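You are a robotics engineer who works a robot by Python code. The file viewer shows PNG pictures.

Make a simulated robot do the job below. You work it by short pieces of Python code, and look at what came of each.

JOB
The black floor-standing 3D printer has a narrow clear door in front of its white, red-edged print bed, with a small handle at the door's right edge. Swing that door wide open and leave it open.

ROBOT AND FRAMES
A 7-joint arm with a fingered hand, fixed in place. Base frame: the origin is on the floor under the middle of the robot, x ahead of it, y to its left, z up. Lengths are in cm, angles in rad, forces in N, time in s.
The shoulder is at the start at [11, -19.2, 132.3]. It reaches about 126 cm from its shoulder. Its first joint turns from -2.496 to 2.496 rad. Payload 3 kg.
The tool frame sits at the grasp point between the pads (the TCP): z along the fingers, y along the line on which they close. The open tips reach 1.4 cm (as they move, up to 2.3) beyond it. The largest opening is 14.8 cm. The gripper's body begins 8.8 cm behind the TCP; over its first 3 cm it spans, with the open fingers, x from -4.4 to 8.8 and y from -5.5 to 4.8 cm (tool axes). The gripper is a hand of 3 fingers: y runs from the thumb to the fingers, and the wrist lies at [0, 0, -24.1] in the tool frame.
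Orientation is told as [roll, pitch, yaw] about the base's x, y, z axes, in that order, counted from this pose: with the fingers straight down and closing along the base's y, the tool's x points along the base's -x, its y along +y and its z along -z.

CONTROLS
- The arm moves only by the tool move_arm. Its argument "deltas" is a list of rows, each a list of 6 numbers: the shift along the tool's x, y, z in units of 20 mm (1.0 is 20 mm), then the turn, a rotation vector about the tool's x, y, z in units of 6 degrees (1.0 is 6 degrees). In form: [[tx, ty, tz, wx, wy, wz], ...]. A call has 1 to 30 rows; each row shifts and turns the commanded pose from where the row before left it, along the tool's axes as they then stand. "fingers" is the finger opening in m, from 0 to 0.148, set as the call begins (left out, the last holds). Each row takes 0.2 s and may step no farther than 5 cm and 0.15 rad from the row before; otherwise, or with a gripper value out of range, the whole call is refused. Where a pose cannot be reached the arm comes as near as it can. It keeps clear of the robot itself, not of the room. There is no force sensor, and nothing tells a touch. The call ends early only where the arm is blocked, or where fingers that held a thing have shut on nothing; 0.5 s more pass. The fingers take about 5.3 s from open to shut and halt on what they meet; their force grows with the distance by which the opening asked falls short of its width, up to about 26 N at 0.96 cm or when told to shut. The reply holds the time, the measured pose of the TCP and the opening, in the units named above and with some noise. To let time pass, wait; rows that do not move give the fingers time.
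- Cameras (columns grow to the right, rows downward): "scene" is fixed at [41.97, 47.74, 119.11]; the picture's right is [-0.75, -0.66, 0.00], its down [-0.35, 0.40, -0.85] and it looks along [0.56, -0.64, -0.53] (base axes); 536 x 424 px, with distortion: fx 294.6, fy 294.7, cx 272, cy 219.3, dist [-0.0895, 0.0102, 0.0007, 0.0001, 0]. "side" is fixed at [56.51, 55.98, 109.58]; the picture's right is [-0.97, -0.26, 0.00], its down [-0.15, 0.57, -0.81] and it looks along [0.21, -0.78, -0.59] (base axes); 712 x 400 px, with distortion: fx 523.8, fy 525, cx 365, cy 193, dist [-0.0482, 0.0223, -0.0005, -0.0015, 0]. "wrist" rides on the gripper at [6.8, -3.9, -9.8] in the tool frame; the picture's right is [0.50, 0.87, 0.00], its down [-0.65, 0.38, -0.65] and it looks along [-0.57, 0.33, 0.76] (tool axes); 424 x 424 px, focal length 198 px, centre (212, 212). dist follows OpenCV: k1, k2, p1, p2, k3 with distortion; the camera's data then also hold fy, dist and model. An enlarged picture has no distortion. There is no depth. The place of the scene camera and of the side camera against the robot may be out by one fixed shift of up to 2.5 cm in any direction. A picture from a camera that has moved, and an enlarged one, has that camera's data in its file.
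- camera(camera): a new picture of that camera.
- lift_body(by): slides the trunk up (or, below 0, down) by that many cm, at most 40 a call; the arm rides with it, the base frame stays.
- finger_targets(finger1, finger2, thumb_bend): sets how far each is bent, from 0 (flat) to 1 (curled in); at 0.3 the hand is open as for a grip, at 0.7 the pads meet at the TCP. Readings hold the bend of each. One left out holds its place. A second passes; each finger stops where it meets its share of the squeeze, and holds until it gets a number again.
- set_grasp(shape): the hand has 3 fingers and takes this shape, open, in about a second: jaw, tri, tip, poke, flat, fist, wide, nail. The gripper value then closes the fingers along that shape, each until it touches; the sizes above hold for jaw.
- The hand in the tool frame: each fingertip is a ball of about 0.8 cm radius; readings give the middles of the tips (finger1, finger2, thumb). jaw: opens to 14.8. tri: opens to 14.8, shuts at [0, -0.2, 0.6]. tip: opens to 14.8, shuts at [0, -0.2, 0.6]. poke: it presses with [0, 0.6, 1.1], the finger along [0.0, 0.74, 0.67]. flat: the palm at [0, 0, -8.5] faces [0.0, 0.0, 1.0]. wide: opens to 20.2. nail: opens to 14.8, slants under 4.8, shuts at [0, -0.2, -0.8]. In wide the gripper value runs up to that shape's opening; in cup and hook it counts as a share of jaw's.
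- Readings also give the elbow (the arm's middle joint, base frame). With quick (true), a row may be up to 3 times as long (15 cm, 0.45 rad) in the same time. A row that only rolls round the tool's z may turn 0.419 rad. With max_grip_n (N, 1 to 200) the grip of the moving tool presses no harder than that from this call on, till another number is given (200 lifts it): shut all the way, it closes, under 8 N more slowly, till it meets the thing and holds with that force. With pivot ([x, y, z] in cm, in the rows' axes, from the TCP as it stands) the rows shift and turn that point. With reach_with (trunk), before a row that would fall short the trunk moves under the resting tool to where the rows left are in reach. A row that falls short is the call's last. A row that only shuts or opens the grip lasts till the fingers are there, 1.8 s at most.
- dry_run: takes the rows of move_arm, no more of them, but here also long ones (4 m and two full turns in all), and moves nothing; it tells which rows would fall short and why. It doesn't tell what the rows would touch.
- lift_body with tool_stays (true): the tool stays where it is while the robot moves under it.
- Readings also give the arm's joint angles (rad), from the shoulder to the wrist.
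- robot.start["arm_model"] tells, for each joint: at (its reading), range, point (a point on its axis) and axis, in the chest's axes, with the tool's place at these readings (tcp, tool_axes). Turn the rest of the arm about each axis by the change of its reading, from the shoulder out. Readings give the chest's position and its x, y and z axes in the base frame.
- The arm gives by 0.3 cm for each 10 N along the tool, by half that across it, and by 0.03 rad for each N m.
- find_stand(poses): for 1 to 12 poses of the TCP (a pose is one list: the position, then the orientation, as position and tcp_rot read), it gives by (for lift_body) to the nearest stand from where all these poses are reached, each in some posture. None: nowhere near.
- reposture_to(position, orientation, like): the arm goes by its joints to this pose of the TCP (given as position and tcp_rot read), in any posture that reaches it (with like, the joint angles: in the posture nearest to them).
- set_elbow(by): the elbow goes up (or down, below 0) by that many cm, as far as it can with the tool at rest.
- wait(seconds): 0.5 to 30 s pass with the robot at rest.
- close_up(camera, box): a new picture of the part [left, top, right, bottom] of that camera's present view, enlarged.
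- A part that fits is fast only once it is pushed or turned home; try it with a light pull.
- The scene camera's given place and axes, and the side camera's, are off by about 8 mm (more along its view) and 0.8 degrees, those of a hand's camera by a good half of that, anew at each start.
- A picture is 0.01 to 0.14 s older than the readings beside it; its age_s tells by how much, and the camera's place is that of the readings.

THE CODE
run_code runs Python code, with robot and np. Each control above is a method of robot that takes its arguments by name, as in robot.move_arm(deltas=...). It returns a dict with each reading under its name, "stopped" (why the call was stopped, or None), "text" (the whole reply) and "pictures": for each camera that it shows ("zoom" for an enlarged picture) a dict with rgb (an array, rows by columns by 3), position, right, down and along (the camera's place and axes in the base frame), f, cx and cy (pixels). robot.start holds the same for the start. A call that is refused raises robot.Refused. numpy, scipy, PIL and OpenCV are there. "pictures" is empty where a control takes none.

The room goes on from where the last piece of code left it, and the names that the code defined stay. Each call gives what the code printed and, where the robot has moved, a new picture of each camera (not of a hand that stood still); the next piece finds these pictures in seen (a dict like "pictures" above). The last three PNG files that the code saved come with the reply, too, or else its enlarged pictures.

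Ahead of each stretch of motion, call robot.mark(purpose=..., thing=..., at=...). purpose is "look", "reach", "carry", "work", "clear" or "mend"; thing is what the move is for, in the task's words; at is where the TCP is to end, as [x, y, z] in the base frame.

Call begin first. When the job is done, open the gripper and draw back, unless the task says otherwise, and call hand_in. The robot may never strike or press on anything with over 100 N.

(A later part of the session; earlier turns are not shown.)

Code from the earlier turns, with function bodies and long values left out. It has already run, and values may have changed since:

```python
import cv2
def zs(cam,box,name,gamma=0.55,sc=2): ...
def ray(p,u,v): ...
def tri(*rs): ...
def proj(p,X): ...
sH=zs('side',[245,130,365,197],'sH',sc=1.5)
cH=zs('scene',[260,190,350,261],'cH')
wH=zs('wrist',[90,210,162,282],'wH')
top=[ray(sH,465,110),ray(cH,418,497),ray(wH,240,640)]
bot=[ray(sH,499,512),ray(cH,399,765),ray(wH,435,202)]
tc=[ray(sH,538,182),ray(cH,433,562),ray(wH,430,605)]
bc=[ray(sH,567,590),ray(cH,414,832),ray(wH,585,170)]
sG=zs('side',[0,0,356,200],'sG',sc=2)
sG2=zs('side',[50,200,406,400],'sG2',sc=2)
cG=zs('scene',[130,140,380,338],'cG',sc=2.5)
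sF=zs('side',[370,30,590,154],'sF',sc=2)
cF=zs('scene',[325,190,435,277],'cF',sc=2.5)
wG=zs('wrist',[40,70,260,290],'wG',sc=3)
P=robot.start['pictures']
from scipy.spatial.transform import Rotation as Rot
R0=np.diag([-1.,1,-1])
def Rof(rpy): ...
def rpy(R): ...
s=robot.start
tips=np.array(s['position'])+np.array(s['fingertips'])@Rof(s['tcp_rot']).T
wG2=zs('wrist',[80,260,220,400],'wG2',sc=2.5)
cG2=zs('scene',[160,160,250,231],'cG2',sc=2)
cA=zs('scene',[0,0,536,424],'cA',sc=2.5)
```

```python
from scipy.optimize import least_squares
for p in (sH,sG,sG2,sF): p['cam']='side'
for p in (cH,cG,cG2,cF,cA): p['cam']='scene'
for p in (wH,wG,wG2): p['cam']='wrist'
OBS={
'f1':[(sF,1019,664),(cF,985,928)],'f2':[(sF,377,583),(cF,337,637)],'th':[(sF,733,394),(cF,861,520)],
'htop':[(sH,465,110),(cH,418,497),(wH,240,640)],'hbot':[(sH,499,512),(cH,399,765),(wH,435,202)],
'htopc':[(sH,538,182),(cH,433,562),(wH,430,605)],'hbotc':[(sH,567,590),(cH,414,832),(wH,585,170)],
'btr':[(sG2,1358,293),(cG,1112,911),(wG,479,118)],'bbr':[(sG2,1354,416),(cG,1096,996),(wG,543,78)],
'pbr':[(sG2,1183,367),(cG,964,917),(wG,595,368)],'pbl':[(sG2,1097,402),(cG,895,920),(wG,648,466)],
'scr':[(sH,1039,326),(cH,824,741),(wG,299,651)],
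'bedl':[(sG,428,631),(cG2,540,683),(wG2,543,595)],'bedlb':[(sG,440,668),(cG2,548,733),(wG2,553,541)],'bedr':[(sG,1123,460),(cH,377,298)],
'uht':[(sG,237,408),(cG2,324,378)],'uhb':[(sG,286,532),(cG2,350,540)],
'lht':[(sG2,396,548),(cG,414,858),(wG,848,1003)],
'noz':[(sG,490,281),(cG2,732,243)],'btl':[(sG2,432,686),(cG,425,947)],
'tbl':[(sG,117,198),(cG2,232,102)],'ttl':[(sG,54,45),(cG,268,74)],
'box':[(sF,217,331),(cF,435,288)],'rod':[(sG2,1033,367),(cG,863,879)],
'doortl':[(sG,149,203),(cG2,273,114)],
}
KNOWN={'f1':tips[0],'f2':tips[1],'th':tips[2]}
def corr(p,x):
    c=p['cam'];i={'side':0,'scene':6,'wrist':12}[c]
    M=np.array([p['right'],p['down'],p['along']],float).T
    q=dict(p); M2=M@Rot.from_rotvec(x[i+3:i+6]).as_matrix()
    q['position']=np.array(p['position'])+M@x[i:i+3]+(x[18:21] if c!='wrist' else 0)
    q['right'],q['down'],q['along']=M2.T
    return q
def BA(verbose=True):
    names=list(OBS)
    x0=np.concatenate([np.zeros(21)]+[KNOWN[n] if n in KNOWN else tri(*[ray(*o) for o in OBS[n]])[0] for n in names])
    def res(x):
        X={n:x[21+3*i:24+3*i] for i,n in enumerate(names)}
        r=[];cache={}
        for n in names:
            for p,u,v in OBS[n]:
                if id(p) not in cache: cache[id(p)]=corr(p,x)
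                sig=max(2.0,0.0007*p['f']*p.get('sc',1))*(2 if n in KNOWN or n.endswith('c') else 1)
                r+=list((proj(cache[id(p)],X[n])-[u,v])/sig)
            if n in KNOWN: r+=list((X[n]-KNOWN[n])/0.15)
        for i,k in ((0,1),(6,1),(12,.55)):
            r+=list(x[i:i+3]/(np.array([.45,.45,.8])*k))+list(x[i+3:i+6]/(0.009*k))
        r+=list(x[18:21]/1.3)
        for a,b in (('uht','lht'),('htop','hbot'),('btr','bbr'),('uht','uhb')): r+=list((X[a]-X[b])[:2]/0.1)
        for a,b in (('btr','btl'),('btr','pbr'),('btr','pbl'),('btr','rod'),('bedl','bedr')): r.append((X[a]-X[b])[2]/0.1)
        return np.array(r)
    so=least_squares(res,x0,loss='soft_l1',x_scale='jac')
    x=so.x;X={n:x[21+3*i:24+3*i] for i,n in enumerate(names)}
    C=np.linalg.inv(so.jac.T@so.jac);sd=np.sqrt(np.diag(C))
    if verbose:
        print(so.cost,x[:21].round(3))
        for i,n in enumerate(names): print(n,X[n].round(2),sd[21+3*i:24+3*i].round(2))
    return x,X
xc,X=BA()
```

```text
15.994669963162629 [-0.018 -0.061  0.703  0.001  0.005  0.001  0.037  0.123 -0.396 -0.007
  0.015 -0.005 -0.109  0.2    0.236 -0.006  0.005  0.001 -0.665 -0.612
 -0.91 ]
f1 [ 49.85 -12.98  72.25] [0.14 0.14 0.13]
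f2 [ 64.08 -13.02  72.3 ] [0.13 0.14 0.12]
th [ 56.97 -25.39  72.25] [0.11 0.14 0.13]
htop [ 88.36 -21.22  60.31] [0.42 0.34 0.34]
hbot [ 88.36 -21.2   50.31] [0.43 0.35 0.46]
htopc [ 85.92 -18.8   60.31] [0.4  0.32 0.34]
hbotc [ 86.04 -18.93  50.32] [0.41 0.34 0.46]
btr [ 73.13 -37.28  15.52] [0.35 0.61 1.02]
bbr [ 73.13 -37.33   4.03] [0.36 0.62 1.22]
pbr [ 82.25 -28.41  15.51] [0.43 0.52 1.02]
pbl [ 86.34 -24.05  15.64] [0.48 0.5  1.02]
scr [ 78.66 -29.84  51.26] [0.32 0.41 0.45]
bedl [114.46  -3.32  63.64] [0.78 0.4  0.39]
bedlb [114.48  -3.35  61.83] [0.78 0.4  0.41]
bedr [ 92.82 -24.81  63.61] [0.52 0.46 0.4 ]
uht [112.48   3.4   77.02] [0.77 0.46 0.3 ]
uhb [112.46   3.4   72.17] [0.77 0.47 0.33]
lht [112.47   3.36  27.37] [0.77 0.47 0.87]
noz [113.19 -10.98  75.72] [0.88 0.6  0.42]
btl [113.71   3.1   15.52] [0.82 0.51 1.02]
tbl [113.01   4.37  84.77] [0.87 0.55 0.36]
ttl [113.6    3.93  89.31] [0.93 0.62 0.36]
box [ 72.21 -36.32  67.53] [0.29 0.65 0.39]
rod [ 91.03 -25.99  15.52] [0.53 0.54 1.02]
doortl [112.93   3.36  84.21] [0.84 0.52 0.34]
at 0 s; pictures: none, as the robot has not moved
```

```python
am=robot.start['arm_model']
q0=np.array(am['at']);rng=np.array(am['range']);PT=np.array(am['point']);AX=np.array(am['axis'])
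CH=np.array(s['chest position']);CA=np.array(s['chest axes']).T
def fk(q,lift=0,full=False):
    R=np.eye(3);t=np.zeros(3);pts=[]
    for i in range(7):
        pts.append(R@PT[i]+t)
        Ri=cv2.Rodrigues(AX[i]*(q[i]-q0[i]))[0]
        t=t+R@(PT[i]-Ri@PT[i]);R=R@Ri
    p=CH+[0,0,lift]+CA@(R@np.array(am['tcp'])+t);Rt=CA@R@np.array(am['tool_axes']).T
    if full: return p,Rt,np.array([CH+[0,0,lift]+CA@a for a in pts])
    return p,Rt
print(fk(q0,full=True))
from scipy.optimize import minimize
rs=np.random.RandomState(0)
for k in range(6):
    qi=rs.uniform(rng[:,0],rng[:,1])
    so=minimize(lambda q:-fk(q)[0][0],qi,bounds=rng)
    p,Rt,pts=fk(so.x,full=True);print(so.x.round(2),p.round(1),pts[3].round(1),pts[5].round(1))
H=np.array([112.47,3.38]);B0=np.array([85.95,-18.83])
def rz(a): return np.array([[np.cos(a),-np.sin(a)],[np.sin(a),np.cos(a)]])
def bar(th): return H+rz(-np.radians(th))@(B0-H)
E0=np.array([86.5,-23.1])
def edge(th): return H+rz(-np.radians(th))@(E0-H)
for th in range(0,121,10): print(th,bar(th).round(1),np.linalg.norm(bar(th)-[11,-19.2]).round(1),edge(th).round(1),np.linalg.norm(edge(th)-[11,-19.2]).round(1))
```

```text
(array([ 56.850752, -16.956092,  72.859291]), array([[-1.00000322e+00, -8.01690000e-04,  1.30052000e-03],
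       [-7.95840000e-04,  1.00000192e+00,  3.01040000e-04],
       [-1.30064000e-03,  3.00520000e-04, -1.00000546e+00]]), array([[ 11.028711, -19.209348, 132.225537],
       [ 14.107348, -18.989592, 108.151782],
       [ 19.921804, -23.266012,  94.857323],
       [ 40.941171, -37.3522  ,  97.677466],
       [ 45.243826, -31.80648 , 101.430756],
       [ 56.812027, -16.954632,  96.929446],
       [ 56.824231, -16.955024,  90.929404]]))
[-0.23  0.33  0.13  0.27  0.   -0.17 -0.37] [101.  -19.2 108.2] [ 51.1 -19.2 108.2] [ 76.9 -19.2 108.2]
[-1.78  0.65 -0.63  0.65  2.86 -0.15  2.55] [ 45.8 -19.2 130.1] [ -2.6  -7.6 133.3] [ 22.5 -13.5 130.6]
[-0.23  0.33  0.13  0.27 -0.   -0.17  2.87] [101.  -19.2 108.2] [ 51.1 -19.2 108.2] [ 76.9 -19.2 108.2]
[-0.23  0.33  0.13  0.27 -0.   -0.17  2.68] [101.  -19.2 108.2] [ 51.1 -19.2 108.2] [ 76.9 -19.2 108.2]
[-0.23  0.33  0.13  0.27 -0.   -0.17 -2.89] [101.  -19.2 108.2] [ 51.1 -19.2 108.2] [ 76.9 -19.2 108.2]
[-0.23  0.33  0.13  0.27  0.   -0.17 -0.38] [101.  -19.2 108.2] [ 51.1 -19.2 108.2] [ 76.9 -19.2 108.2]
0 [ 86.  -18.8] 75.0 [ 86.5 -23.1] 75.6
10 [ 82.5 -13.9] 71.7 [ 82.3 -18.2] 71.3
20 [80.  -8.4] 69.8 [ 79.  -12.6] 68.3
30 [78.4 -2.6] 69.4 [76.7 -6.6] 66.9
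40 [77.9  3.4] 70.6 [75.6 -0.2] 67.3
50 [78.4  9.4] 73.2 [75.5  6.3] 69.3
60 [80.  15.2] 77.1 [76.6 12.6] 72.9
70 [82.5 20.7] 81.9 [78.7 18.7] 77.6
80 [86.  25.6] 87.4 [81.9 24.4] 83.2
90 [90.3 29.9] 93.2 [86.  29.4] 89.3
100 [95.2 33.4] 99.3 [90.9 33.6] 95.7
110 [100.7  35.9] 105.2 [96.5 36.8] 102.2
120 [106.5  37.5] 111.0 [102.5  39.1] 108.5
at 0 s; pictures: none, as the robot has not moved
```

```python
def Rh(yaw,pitch=0,roll=0):
    # tool z at yaw (deg), pitched down; roll 0: tool x down, y to the left
    a=np.radians(yaw);b=np.radians(pitch)
    z=np.array([np.cos(a)*np.cos(b),np.sin(a)*np.cos(b),-np.sin(b)]);y=np.array([-np.sin(a),np.cos(a),0]);x=np.cross(y,z)
    return np.array([x,y,z]).T@Rot.from_rotvec([0,0,np.radians(roll)]).as_matrix()
def ik(p,R,qi,lift):
    def r(q):
        a,b=fk(q,lift);return np.concatenate([a-p,30*Rot.from_matrix(b@R.T).as_rotvec(),0.3*(q-qi)*np.linalg.norm(AX,axis=1)])
    so=least_squares(r,np.clip(qi,rng[:,0]+1e-4,rng[:,1]-1e-4),bounds=(rng[:,0],rng[:,1]))
    return so.x,np.linalg.norm(so.fun[:6])
key=[([79.5,-12.5,55.3],Rh(-42)),([86.3,-19.2,55.3],Rh(-42)),([*bar(20),55.3],Rh(-42)),([*bar(40),55.3],Rh(-40)),([70,0,57],Rh(0)),([78,-3,60],Rh(42)),([80,10,64],Rh(38)),([86.3,25.6,70],Rh(31))]
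print(robot.find_stand(poses=[[*map(float,p),*map(float,rpy(R))] for p,R in key])['text'])
from scipy.spatial.transform import Slerp
for lift in (-25,-30,-35,-40):
    q=q0.copy();p0,Ra=fk(q,lift);print('lift',lift)
    for p,R in key:
        sl=Slerp([0,1],Rot.from_matrix([Ra,R]));em=0
        for t in np.linspace(0,1,8)[1:]:
            q,e=ik(p0+(np.array(p)-p0)*t,sl(t).as_matrix(),q,lift);em=max(em,e)
        p0,Ra=np.array(p),R
        print(q.round(2),round(em,2),fk(q,lift,True)[2][3].round(0))
# surroundings
def hitz(p,u,v,z):
    o,d=ray(corr(p,xc),u,v);return (o+d*(z-o[2])/d[2]).round(1)
print('bench leg',hitz(cA,985,735,0),'cabinet foot',hitz(cA,512,815,2),hitz(cA,36,840,2))
```

```text
solution.py:74: UserWarning: Gimbal lock detected. Setting third angle to zero since it is not possible to uniquely determine all angles.
by: -30.0
lift -25
[-1.08  0.05  0.35  0.28 -0.87 -0.51  0.19] 2.85 [37. -3. 60.]
[-0.48  0.18 -0.07  0.11 -1.83 -0.46  0.6 ] 1.33 [44. -5. 67.]
[-0.7   0.18 -0.07  0.12 -1.71 -0.53  0.54] 1.02 [40.  2. 67.]
[-0.91  0.19 -0.05  0.14 -1.61 -0.54  0.46] 2.76 [36.  7. 67.]
[-0.76 -0.03 -0.46  0.49 -2.23 -0.16 -0.3 ] 0.19 [20.  1. 57.]
[ 0.    0.03 -0.48  0.34 -2.48  0.18 -0.06] 0.01 [ 36. -10.  61.]
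[-0.22  0.07 -0.49  0.31 -2.53  0.05 -0.  ] 0.0 [35. -5. 64.]
[-0.78  0.25  0.01  0.25 -0.92 -0.1  -0.66] 0.06 [42.  4. 74.]
lift -30
[-1.09 -0.    0.56  0.37 -0.45 -0.58  0.05] 4.05 [39. -8. 56.]
[-0.67  0.18  0.08  0.17 -1.53 -0.43  0.36] 0.03 [43. -3. 62.]
[-0.82  0.12  0.02  0.28 -1.53 -0.51  0.06] 0.01 [37.  1. 57.]
[-0.9   0.21 -0.05  0.14 -1.61 -0.55  0.39] 1.19 [36.  8. 65.]
[-2.18 -0.18  0.52 -0.11 -1.04 -0.06  1.74] 0.01 [21. -1. 49.]
[-2.26 -0.42  0.63 -0.05  1.02  0.13  0.28] 2.49 [ 33. -14.  54.]
[-2.46 -0.42  0.63 -0.03  0.49  0.01  0.78] 6.17 [31. -9. 54.]
[-2.46 -0.42  0.63  0.03 -0.15 -0.1   1.42] 18.19 [31. -9. 54.]
lift -35
[-0.96  0.02  0.51  0.43 -0.57 -0.61 -0.15] 5.26 [ 40. -10.  52.]
[-0.88  0.13  0.34  0.27 -0.95 -0.44  0.01] 0.02 [43. -5. 55.]
[-1.02  0.08  0.35  0.37 -0.9  -0.56 -0.16] 0.01 [39. -3. 52.]
[-1.01  0.22  0.05  0.17 -1.47 -0.54  0.24] 0.04 [36.  9. 61.]
[-0.9  -0.05  0.15  0.65 -0.96 -0.46 -0.83] 1.98 [ 30. -11.  41.]
[-0.11  0.1   0.63  0.6   1.04 -0.17 -1.07] 3.91 [ 41. -36.  60.]
[-0.41  0.11  0.47  0.6   0.55 -0.29 -0.97] 0.0 [ 45. -24.  57.]
[-0.91  0.23  0.38  0.38  0.22 -0.24 -1.17] 0.0 [45. -2. 65.]
lift -40
[-0.9   0.05  0.46  0.46 -0.69 -0.62 -0.33] 6.32 [ 41. -10.  47.]
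[-0.87  0.11  0.45  0.34 -0.7  -0.48 -0.2 ] 0.01 [43. -8. 51.]
[-1.01  0.08  0.44  0.41 -0.74 -0.59 -0.28] 0.0 [40. -5. 49.]
[-1.2   0.19  0.25  0.24 -1.16 -0.54 -0.01] 0.01 [36.  9. 55.]
[-0.92 -0.    0.1   0.65 -1.01 -0.46 -0.99] 3.69 [31. -6. 38.]
[ 0.12  0.08 -0.18  0.58  0.73 -0.46 -2.19] 6.06 [ 40. -22.  44.]
[-0.25  0.12 -0.17  0.59  0.29 -0.43 -1.98] 0.0 [ 42. -11.  48.]
[-0.58  0.28 -0.08  0.39 -0.21 -0.28 -1.53] 0.0 [45.  0. 62.]
bench leg [ 52.9 -79.7   0. ] cabinet foot [118.7   8.    2. ] [183.8  72.1   2. ]
at 0 s; pictures: scene, wrist, side
```

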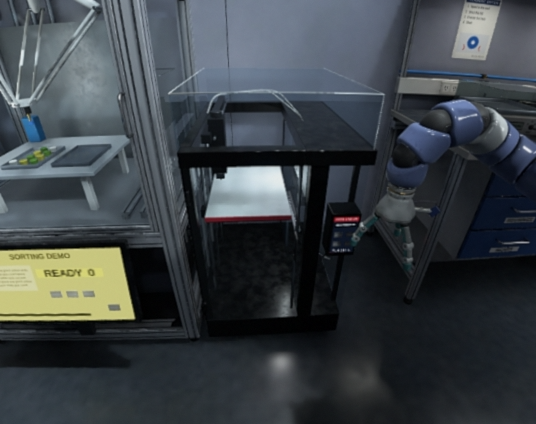

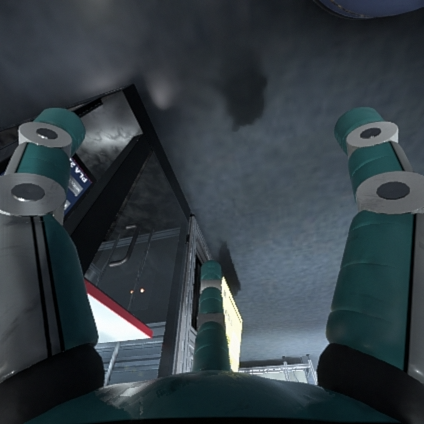

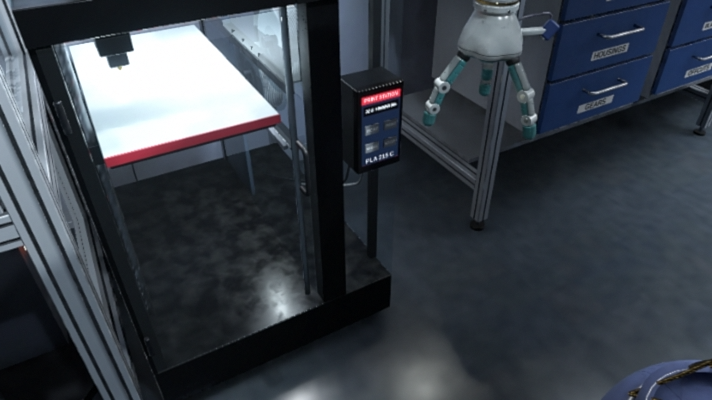

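```python
import warnings;warnings.filterwarnings('ignore')
def pose(r): return np.array(r['position'],float),Rof(r['tcp_rot'])
def rows_for(start,path):
    p,R=start;rows=[]
    for p2,R2 in path:
        p2=np.array(p2,float)
        rows.append([*map(float,R.T@(p2-p)/2),*map(float,np.degrees(Rot.from_matrix(R.T@R2).as_rotvec())/6)])
        p,R=p2,R2
    return rows
def lim(rows):
    a=np.array(rows);return len(a),(np.linalg.norm(a[:,:3],axis=1).max()*2).round(2),np.radians(np.linalg.norm(a[:,3:],axis=1).max()*6).round(3)
def wrist_path(a,b,ts):
    sl=Slerp([0,1],Rot.from_matrix([a[1],b[1]]));wa=np.array(a[0])-24.1*a[1][:,2];wb=np.array(b[0])-24.1*b[1][:,2]
    return [(wa+(wb-wa)*t+24.1*sl(t).as_matrix()[:,2],sl(t).as_matrix()) for t in ts]
ZH=55.4
for lift in (-32,-34,-37):
    dz=np.array([0,0,-lift])
    st=pose(robot.start)
    Rg=Rh(-43)
    pre=(np.array([*B0,ZH])-8*Rg[:,2]+dz,Rg)
    path=wrist_path(st,pre,np.linspace(0,1,7)[1:])
    path+=[(np.array([*bar(t),ZH])+dz,Rh(-43+t*8/45)) for t in (0,10,20,30,38,45)]
    path+=[(np.array(p)+dz,Rh(y)) for p,y in (([73,10,ZH],-35),([70,3,ZH],-35),([74,-4,ZH],-25),([80,-4.5,ZH],0),([81,1,57],28),([81,10,61],32),([82.5,17,66],32),([85,22.5,108+lift-3],31),([86.8,26.4,108+lift-1],31),([87.4,27.2,108+lift],31.3))]
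    d=robot.dry_run(deltas=rows_for(st,path))
    print(lift,len(path),d['text'])
```

```text
-32 22 every row is in reach
fingertips at the last pose, as now bent (base frame): [[85.5, 31.2, 100.9], [85.5, 31.2, 115.1], [91.9, 20.7, 108.1]]
-34 22 every row is in reach
fingertips at the last pose, as now bent (base frame): [[85.5, 31.2, 100.9], [85.5, 31.2, 115.1], [91.9, 20.7, 108.1]]
-37 22 every row is in reach
fingertips at the last pose, as now bent (base frame): [[85.5, 31.2, 100.9], [85.5, 31.2, 115.1], [91.9, 20.7, 108.1]]
at 0 s; pictures: scene, wrist, side
```

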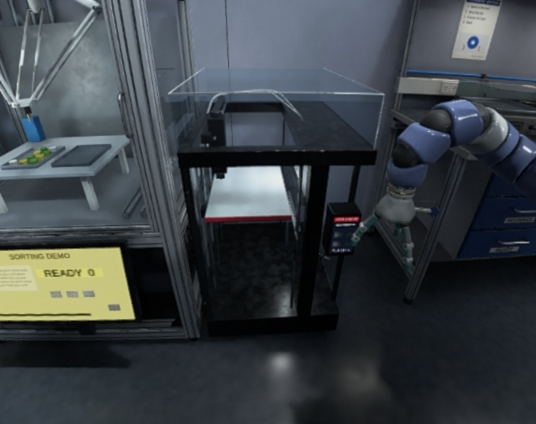

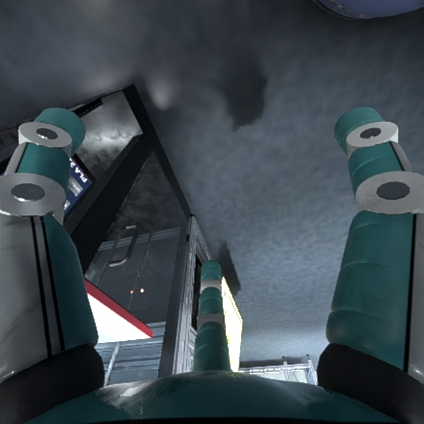

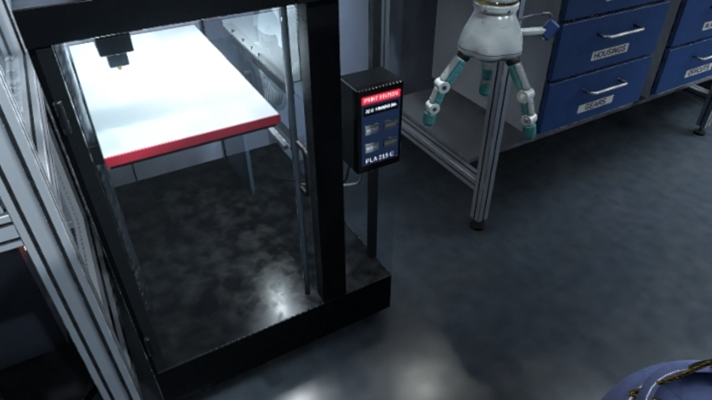

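```python
Rg=Rh(-43)
pre=(np.array([*B0,ZH])-7*Rg[:,2]+0.5*Rg[:,1],Rg)
robot.mark(purpose='reach',thing='door handle of the 3D printer',at=[float(v) for v in pre[0].round(1)])
r=robot.lift_body(by=-36);print(r['text'])
st=pose(r)
def ease(n,a=3):
    w=np.minimum(1,np.minimum(np.arange(1,n+1),np.arange(n,0,-1))/a);return np.cumsum(w)/w.sum()
path=wrist_path(st,pre,ease(19))
nn=np.array([-.7071,.7071,0])
print([round(float(p@nn+77.5),1) for p,R in path])
rows=rows_for(st,path);print(lim(rows))
d=robot.dry_run(deltas=rows);print(d['text'])
if r['stopped'] is None and 'every row' in d['text']:
    r=robot.move_arm(deltas=rows,fingers=0.06);print(r['text'])
```

```text
clock: 5.1
position: [56.85, -17.08, 36.82]
tcp_rot: [0.003, 0.001, 0.002]
finger_gap: 14.78
shape: jaw
bend: [0.3, 0.3, 0.3]
fingertips: [[7.07, 4.14, 0.6], [-7.05, 4.11, 0.55], [0.06, -8.23, 0.69]]
joint angles: [-0.073, 0.129, 0.628, 0.581, 1.63, -0.686, -0.667]
elbow: [41.1, -37.38, 61.95]
trunk travel left (down, up): [-8.0, 81.0]
chest position: [0.16, -0.1, 87.89]
chest axes: [[1.0, 0.0, -0.0012], [0.0, 1.0, 0.0016], [0.0012, -0.0016, 1.0]]
[24.7, 23.7, 22.1, 20.6, 19.1, 17.6, 16.2, 14.9, 13.7, 12.7, 11.7, 11.0, 10.4, 10.0, 9.8, 9.8, 10.0, 10.3, 10.4]
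(19, np.float64(2.45), np.float64(0.1))
every row is in reach
fingertips at the last pose, as now bent (base frame): [[84.4, -11.1, 48.4], [84.3, -11.0, 62.6], [76.0, -20.0, 55.5]]
clock: 9.5
position: [81.25, -13.68, 55.46]
tcp_rot: [2.327, -1.569, -3.076]
finger_gap: 5.98
shape: jaw
bend: [0.54, 0.54, 0.54]
fingertips: [[3.19, 1.9, 0.59], [-3.07, 1.89, 0.63], [-0.04, -3.8, 0.61]]
joint angles: [-0.995, 0.061, 0.503, 0.429, -0.62, -0.62, -0.269]
elbow: [42.69, -12.46, 48.47]
joints allow a turn about the tool's z of: [3.491, -2.793]
trunk travel left (down, up): [-8.0, 81.0]
chest position: [0.04, -0.18, 87.87]
chest axes: [[1.0, 0.0, -0.0013], [0.0, 1.0, 0.0009], [0.0013, -0.0009, 1.0]]
at 10 s; pictures: scene, wrist, side
```

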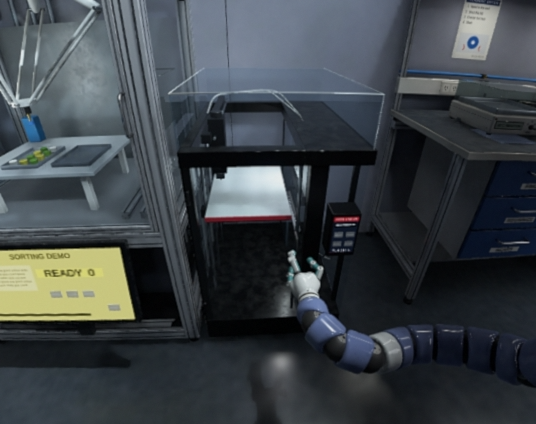

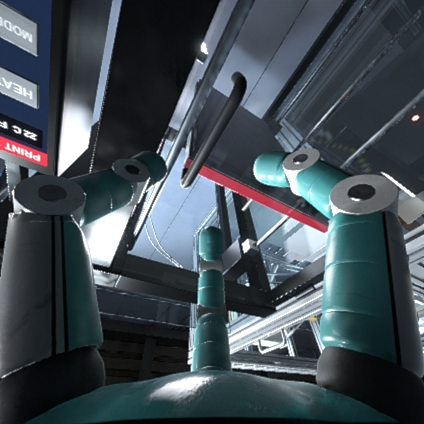

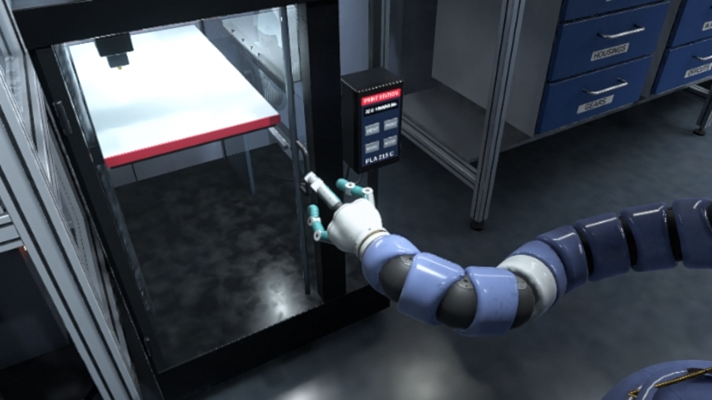

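```python
r1=r
w1=zs('wrist',[120,50,300,230],'w1',sc=2.5);w1['cam']='wrist'
s1=zs('side',[260,135,420,225],'s1',sc=2);s1['cam']='side'
c1=zs('scene',[262,215,352,286],'c1',sc=2);c1['cam']='scene'
p,R=pose(r1);tips1=p+np.array(r1['fingertips'])@R.T
for t in tips1: print(t.round(2),proj(corr(s1,xc),t).round(),proj(corr(c1,xc),t).round(),proj(corr(w1,xc),t).round())
for n in ('htop','hbot','htopc','hbotc','bedr'): print(n,proj(corr(w1,xc),X[n]).round())
```

```text
[ 82.98 -12.69  52.27] [468. 666.] [349. 639.] [870. 706.]
[ 82.99 -12.73  58.53] [449. 403.] [360. 464.] [ 549. 1079.]
[ 79.11 -16.88  55.5 ] [713. 442.] [557. 537.] [205. 700.]
htop [384. 717.]
hbot [679. 187.]
htopc [371. 821.]
hbotc [708. 235.]
bedr [366. 710.]
at 10 s; pictures: w1.png, s1.png, c1.png
```

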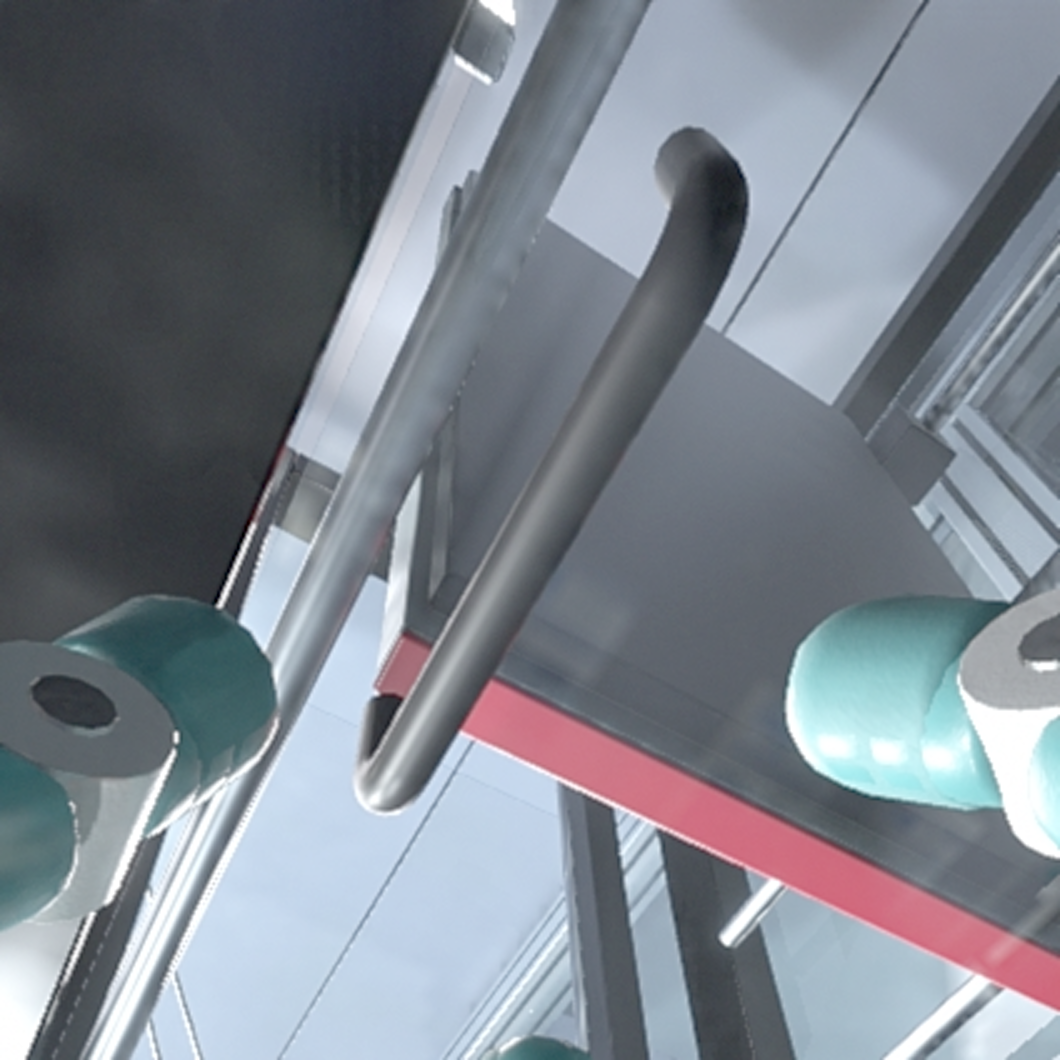

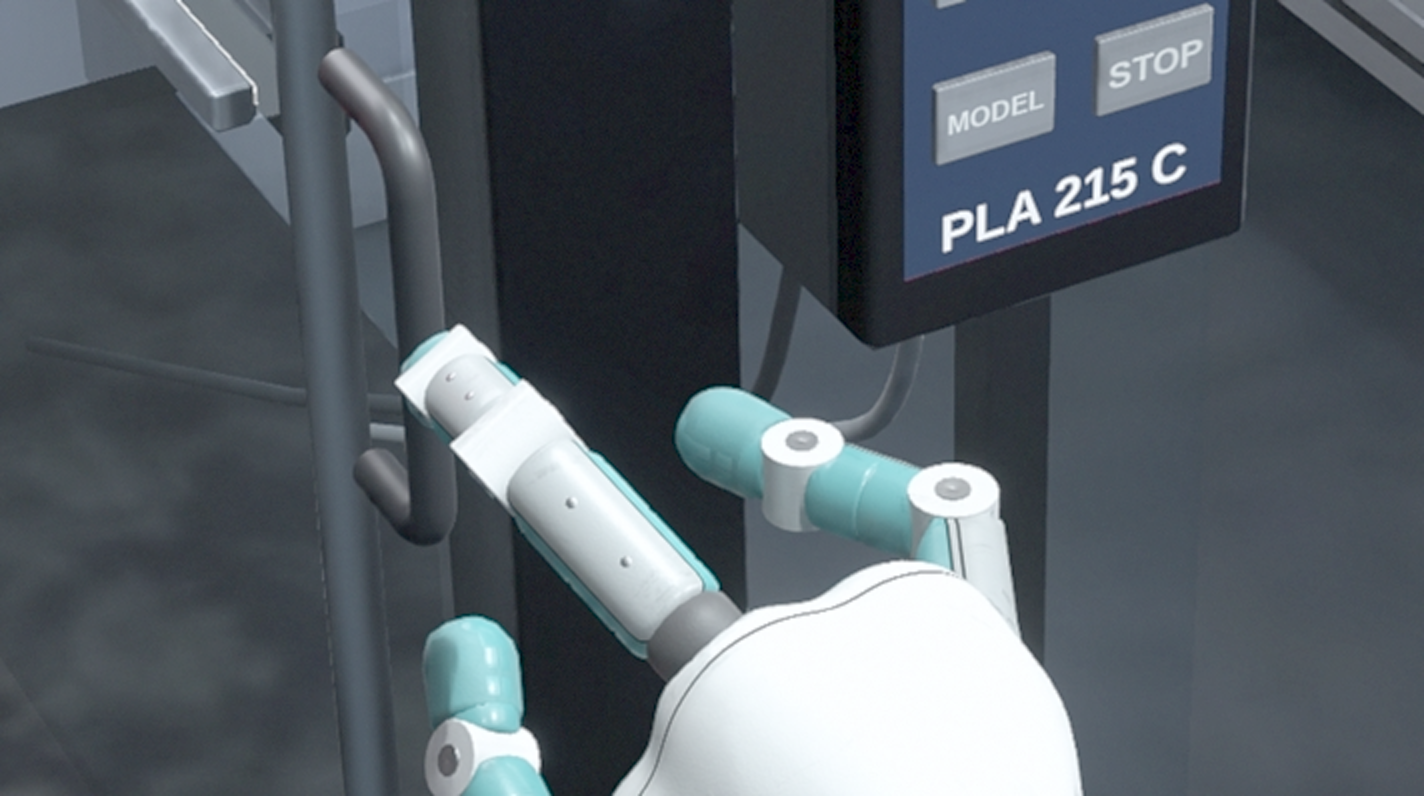

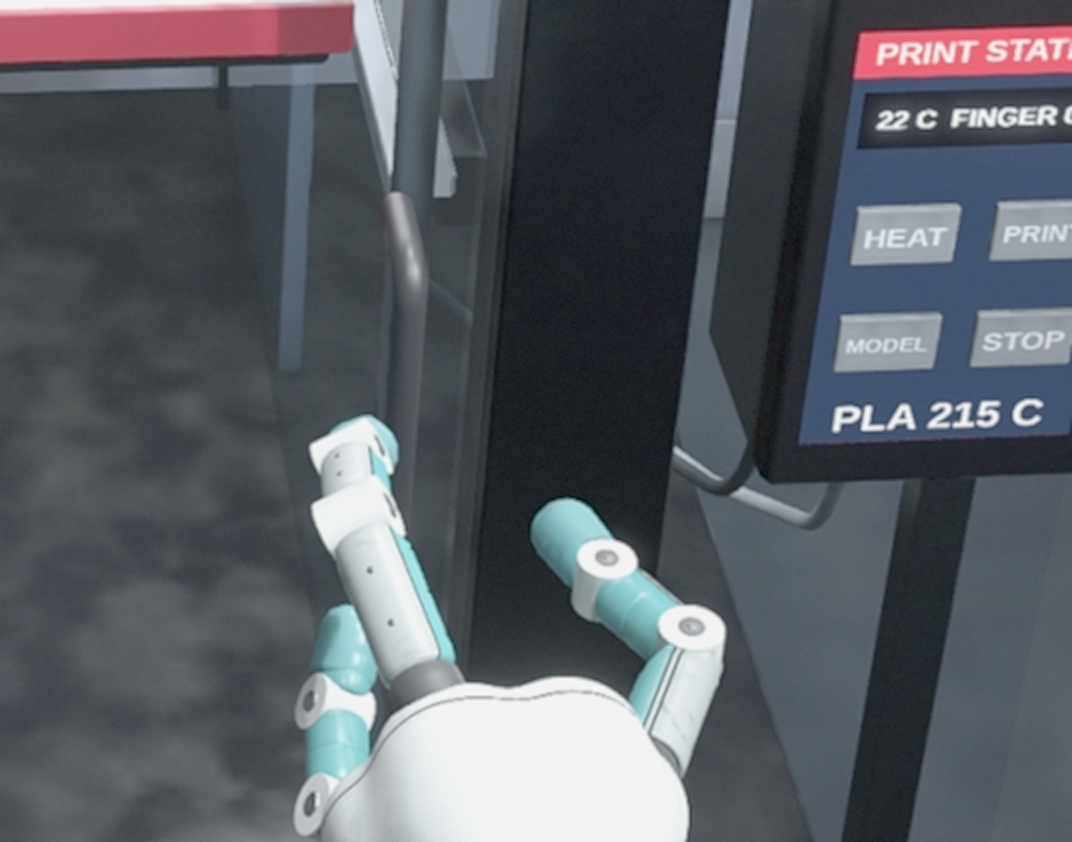

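```python
OBS['hbot'].append((w1,691,165));OBS['htop'].append((w1,388,710));OBS['bedr'].append((w1,372,689))
OBS['g1']=[(s1,472,662),(c1,348,636),(w1,878,695)];KNOWN['g1']=tips1[0]
OBS['g3']=[(s1,722,434),(c1,563,532),(w1,188,686)];KNOWN['g3']=tips1[2]
xc,X=BA()
p,R=pose(r1)
for n in ('htop','hbot','htopc','hbotc'): print(n,(R.T@(X[n]-p)).round(2))
```

```text
17.72462175146333 [-0.018 -0.02   0.64  -0.     0.003 -0.001  0.059  0.083 -0.407 -0.008
  0.013 -0.007 -0.082  0.304  0.449 -0.004  0.004  0.002 -0.821 -0.574
 -0.843]
f1 [ 49.83 -12.97  72.24] [0.13 0.14 0.12]
f2 [ 64.09 -13.    72.26] [0.1  0.14 0.12]
th [ 56.99 -25.38  72.22] [0.11 0.14 0.11]
htop [ 88.41 -21.15  60.19] [0.09 0.11 0.1 ]
hbot [ 88.45 -21.14  50.14] [0.11 0.12 0.13]
htopc [ 85.99 -18.73  60.18] [0.14 0.13 0.14]
hbotc [ 86.11 -18.87  50.18] [0.15 0.14 0.17]
btr [ 73.18 -37.26  15.29] [0.2  0.27 0.39]
bbr [ 73.16 -37.32   3.77] [0.21 0.29 0.51]
pbr [ 82.3  -28.37  15.27] [0.21 0.25 0.39]
pbl [ 86.39 -24.    15.39] [0.23 0.27 0.4 ]
scr [ 78.71 -29.76  51.16] [0.1  0.15 0.17]
bedl [114.72  -3.28  63.36] [0.24 0.15 0.13]
bedlb [114.72  -3.3   61.56] [0.25 0.16 0.14]
bedr [ 93.12 -25.06  63.28] [0.11 0.13 0.12]
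uht [112.63   3.52  76.88] [0.34 0.26 0.2 ]
uhb [112.62   3.52  72.01] [0.34 0.26 0.21]
lht [112.63   3.48  26.99] [0.34 0.26 0.4 ]
noz [113.41 -10.92  75.55] [0.53 0.48 0.32]
btl [113.71   3.33  15.29] [0.35 0.27 0.4 ]
tbl [113.21   4.46  84.63] [0.55 0.4  0.28]
ttl [113.81   4.02  89.2 ] [0.64 0.5  0.27]
box [ 72.33 -36.39  67.4 ] [0.17 0.53 0.3 ]
rod [ 91.08 -25.89  15.29] [0.24 0.3  0.4 ]
doortl [113.13   3.45  84.07] [0.5  0.37 0.26]
g1 [ 82.97 -12.65  52.25] [0.11 0.11 0.1 ]
g3 [ 79.05 -16.93  55.52] [0.09 0.11 0.1 ]
htop [-4.72 -0.59 10.34]
hbot [ 5.33 -0.57 10.35]
htopc [-4.71 -0.47  6.92]
hbotc [ 5.29 -0.5   7.08]
at 10 s; pictures: none, as the robot has not moved
```

```python
H=np.array([112.63,3.5]);B0=np.array([86.05,-18.8]);ZH=55.2
g=(np.array([*B0,ZH])+0.3*Rg[:,2]+0.4*Rg[:,1],Rg)
robot.mark(purpose='reach',thing='door handle of the 3D printer',at=[float(v) for v in g[0].round(1)])
st=pose(r1)
rows=rows_for(st,wrist_path(st,g,ease(7,2)));print(lim(rows))
r=robot.move_arm(deltas=rows,fingers=0.045);print(r['text'])
if r['stopped'] is None:
    r=robot.move_arm(deltas=[[0]*6],fingers=0.0,max_grip_n=20);print(r['text'])
s2=zs('side',[260,125,420,215],'s2',sc=1.5)
c2=zs('scene',[272,210,362,281],'c2',sc=1.5)
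```

```text
(7, np.float64(1.22), np.float64(0.0))
clock: 12.0
position: [86.29, -18.76, 55.27]
tcp_rot: [2.395, -1.569, 3.134]
finger_gap: 4.45
shape: jaw
bend: [0.58, 0.58, 0.58]
fingertips: [[2.64, 1.5, 0.67], [-2.57, 1.52, 0.55], [0.01, -2.99, 0.61]]
joint angles: [-0.923, 0.084, 0.503, 0.389, -0.592, -0.553, -0.243]
elbow: [44.88, -14.37, 49.11]
joints allow a turn about the tool's z of: [3.491, -2.793]
trunk travel left (down, up): [-8.0, 81.0]
chest position: [0.05, -0.19, 87.87]
chest axes: [[1.0, 0.0, -0.0015], [0.0, 1.0, 0.001], [0.0015, -0.001, 1.0]]
clock: 14.2
position: [86.36, -18.62, 55.38]
tcp_rot: [2.707, -1.57, 2.824]
finger_gap: 0.65
shape: jaw
bend: [0.71, 0.71, 0.67]
fingertips: [[0.49, 0.28, 0.39], [-0.49, 0.33, 0.63], [-0.05, -0.93, 0.44]]
joint angles: [-0.925, 0.084, 0.504, 0.389, -0.592, -0.553, -0.243]
elbow: [44.82, -14.44, 49.19]
joints allow a turn about the tool's z of: [3.491, -2.793]
trunk travel left (down, up): [-8.0, 81.0]
chest position: [0.06, -0.18, 87.87]
chest axes: [[1.0, 0.0, -0.0016], [0.0, 1.0, 0.0009], [0.0016, -0.0009, 1.0]]
at 14 s; pictures: scene, wrist, side, s2.png, c2.png
```

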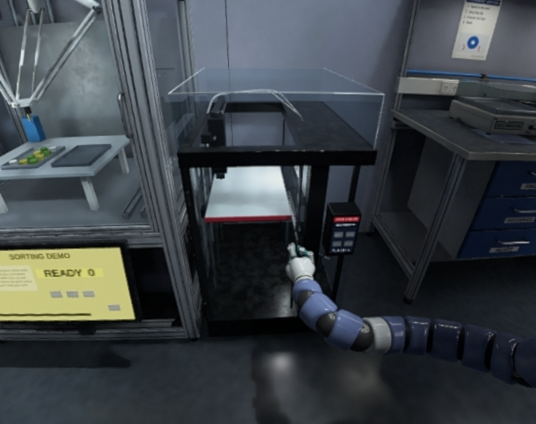

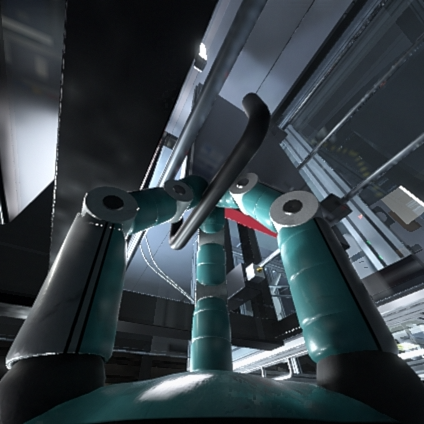

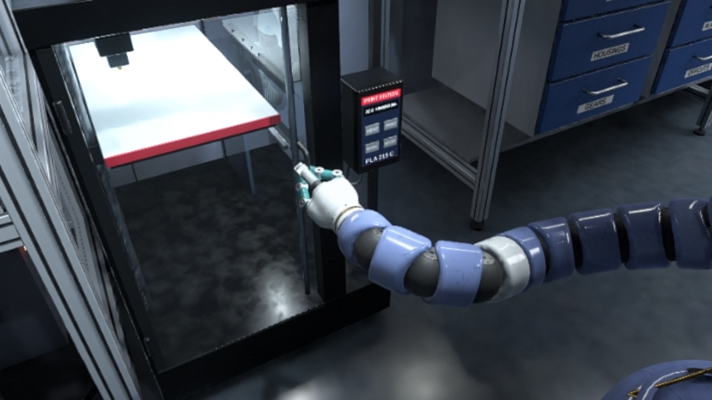

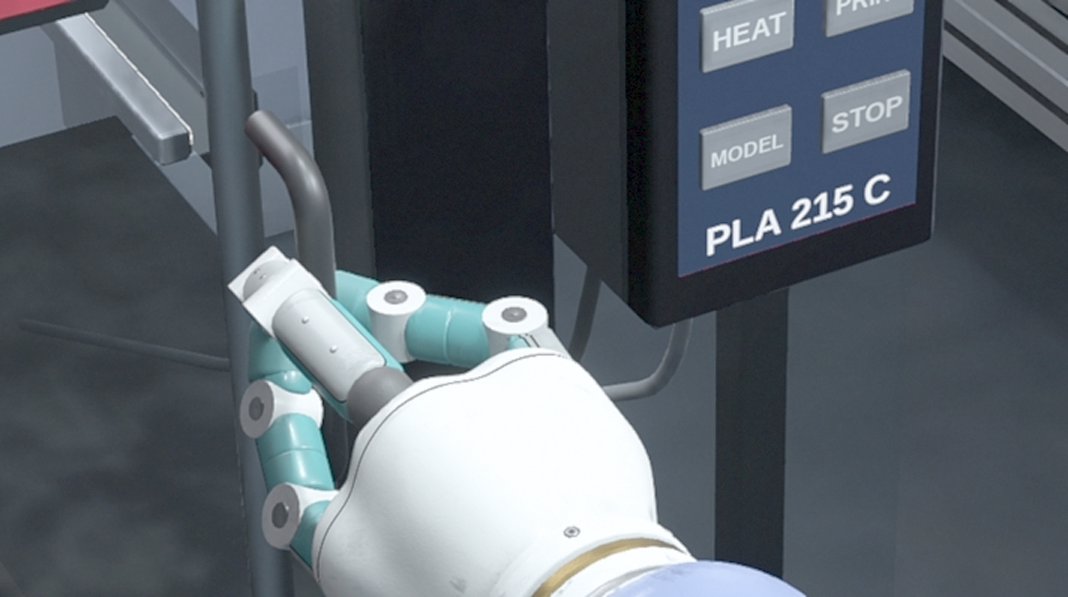

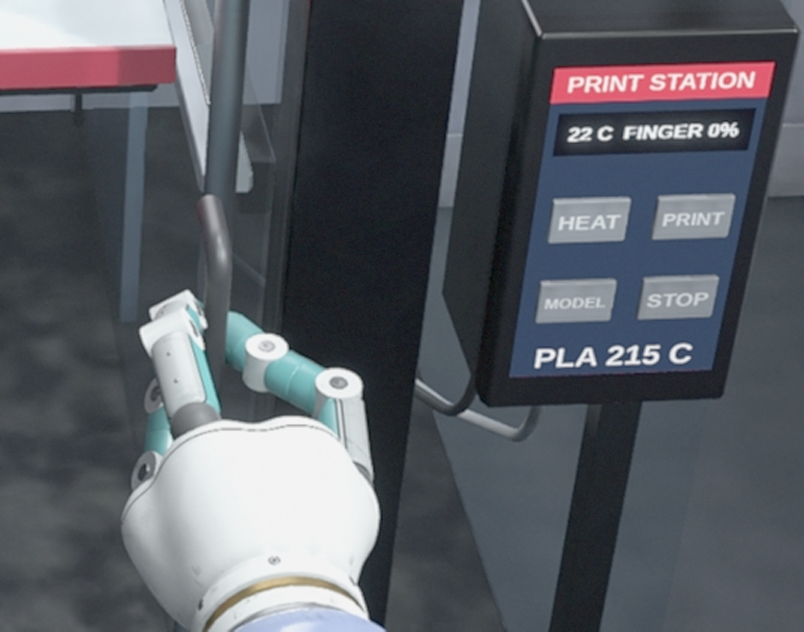

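```python
r2=r;s2['cam']='side';c2['cam']='scene'
from scipy.optimize import minimize_scalar
def ondoor(Xp,th): return np.array([*(H+rz(-np.radians(th))@(np.array(Xp[:2])-H)),Xp[2]])
def angle(obs):
    f=lambda th:sum(np.sum((proj(corr(p,xc),ondoor(X[n],th))-[u,v])**2) for n,p,u,v in obs)
    t0=min(np.arange(-2,130,1.),key=f);so=minimize_scalar(f,bounds=(t0-1,t0+1),method='bounded');return round(so.x,2),round(so.fun**.5,1)
th0,e=angle([('htop',s2,259,122)]);print(th0,e)
p,R=pose(r2)
bt=R.T@(np.array([*bar(th0),ZH])-p);print('bar in tool',bt)
for a,b in (((395,296),(267,346)),((514,314),(339,383))):
    o,d=ray(corr(s2,xc),*a);Y=o+d*(p[2]+0.95-o[2])/d[2];print(R.T@(Y-p), R.T@(tri(ray(corr(s2,xc),*a),ray(corr(c2,xc),*b))[0]-p))
# door's free edge from the pre-grasp wrist picture
for uv in ((440,145),(350,365),(400,145)):
    o,d=ray(corr(w1,xc),*uv);Y=o+d*((X['htop']-o)@nn)/(d@nn);print(Y.round(2),(Y-X['htop'])@np.array([.7071,.7071,0]))
```

```text
0.83 0.6
bar in tool [ 0.17947159 -0.27924356 -0.60201452]
[-0.95179135 -2.15252005 -1.4804529 ] [-0.7817045  -2.25547658 -1.31250275]
[-0.95434684 -4.45922629 -3.94768949] [-0.86431658 -4.51909702 -3.87804319]
[ 86.17 -23.39  51.7 ] -3.1680937859182308
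[ 86.22 -23.35  54.94] -3.106326764508765
[ 85.83 -23.74  51.97] -3.6536036050935556
at 14 s; pictures: none, as the robot has not moved
```

```python
bt=np.array([0.1,-0.28,-0.6])
path=[]
for t in ease(22,4):
    th=th0+(44-th0)*t;Rk=Rh(-43+8*t*t)
    path.append((np.array([*bar(th),ZH])-Rk@bt,Rk))
st=((np.array(r2['position'])+g[0])/2,Rg)
rows=rows_for(st,path);print(lim(rows))
d=robot.dry_run(deltas=rows);print(d['text'])
if 'every row' in d['text']:
    robot.mark(purpose='work',thing='door of the 3D printer, pulled by its handle',at=[float(v) for v in path[-1][0].round(1)])
    r=robot.move_arm(deltas=rows);print(r['text'],path[-1][0])
    r3=r
    s3=zs('side',[150,120,470,300],'s3',sc=2);s3['cam']='side'
    c3=zs('scene',[170,150,400,332],'c3',sc=2.5);c3['cam']='scene'
```

```text
(22, np.float64(1.38), np.float64(0.013))
every row is in reach
fingertips at the last pose, as now bent (base frame): [[79.2, 5.8, 54.7], [79.3, 5.8, 55.7], [78.5, 4.8, 55.2]]
clock: 19.0
position: [78.8, 5.84, 55.31]
tcp_rot: [-1.388, -1.57, 0.767]
finger_gap: 0.35
shape: jaw
bend: [0.71, 0.71, 0.68]
fingertips: [[0.46, 0.14, 0.53], [-0.51, 0.11, 0.43], [0.02, -0.95, 0.48]]
joint angles: [-1.342, 0.119, 0.45, 0.354, -0.777, -0.609, -0.267]
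elbow: [40.01, 2.22, 48.63]
joints allow a turn about the tool's z of: [3.316, -2.793]
trunk travel left (down, up): [-8.0, 81.0]
chest position: [0.04, -0.13, 87.87]
chest axes: [[1.0, 0.0, -0.0013], [0.0, 1.0, 0.0004], [0.0013, -0.0004, 1.0]] [78.67115907  5.80795865 55.3       ]
at 19 s; pictures: scene, wrist, side, s3.png, c3.png
```

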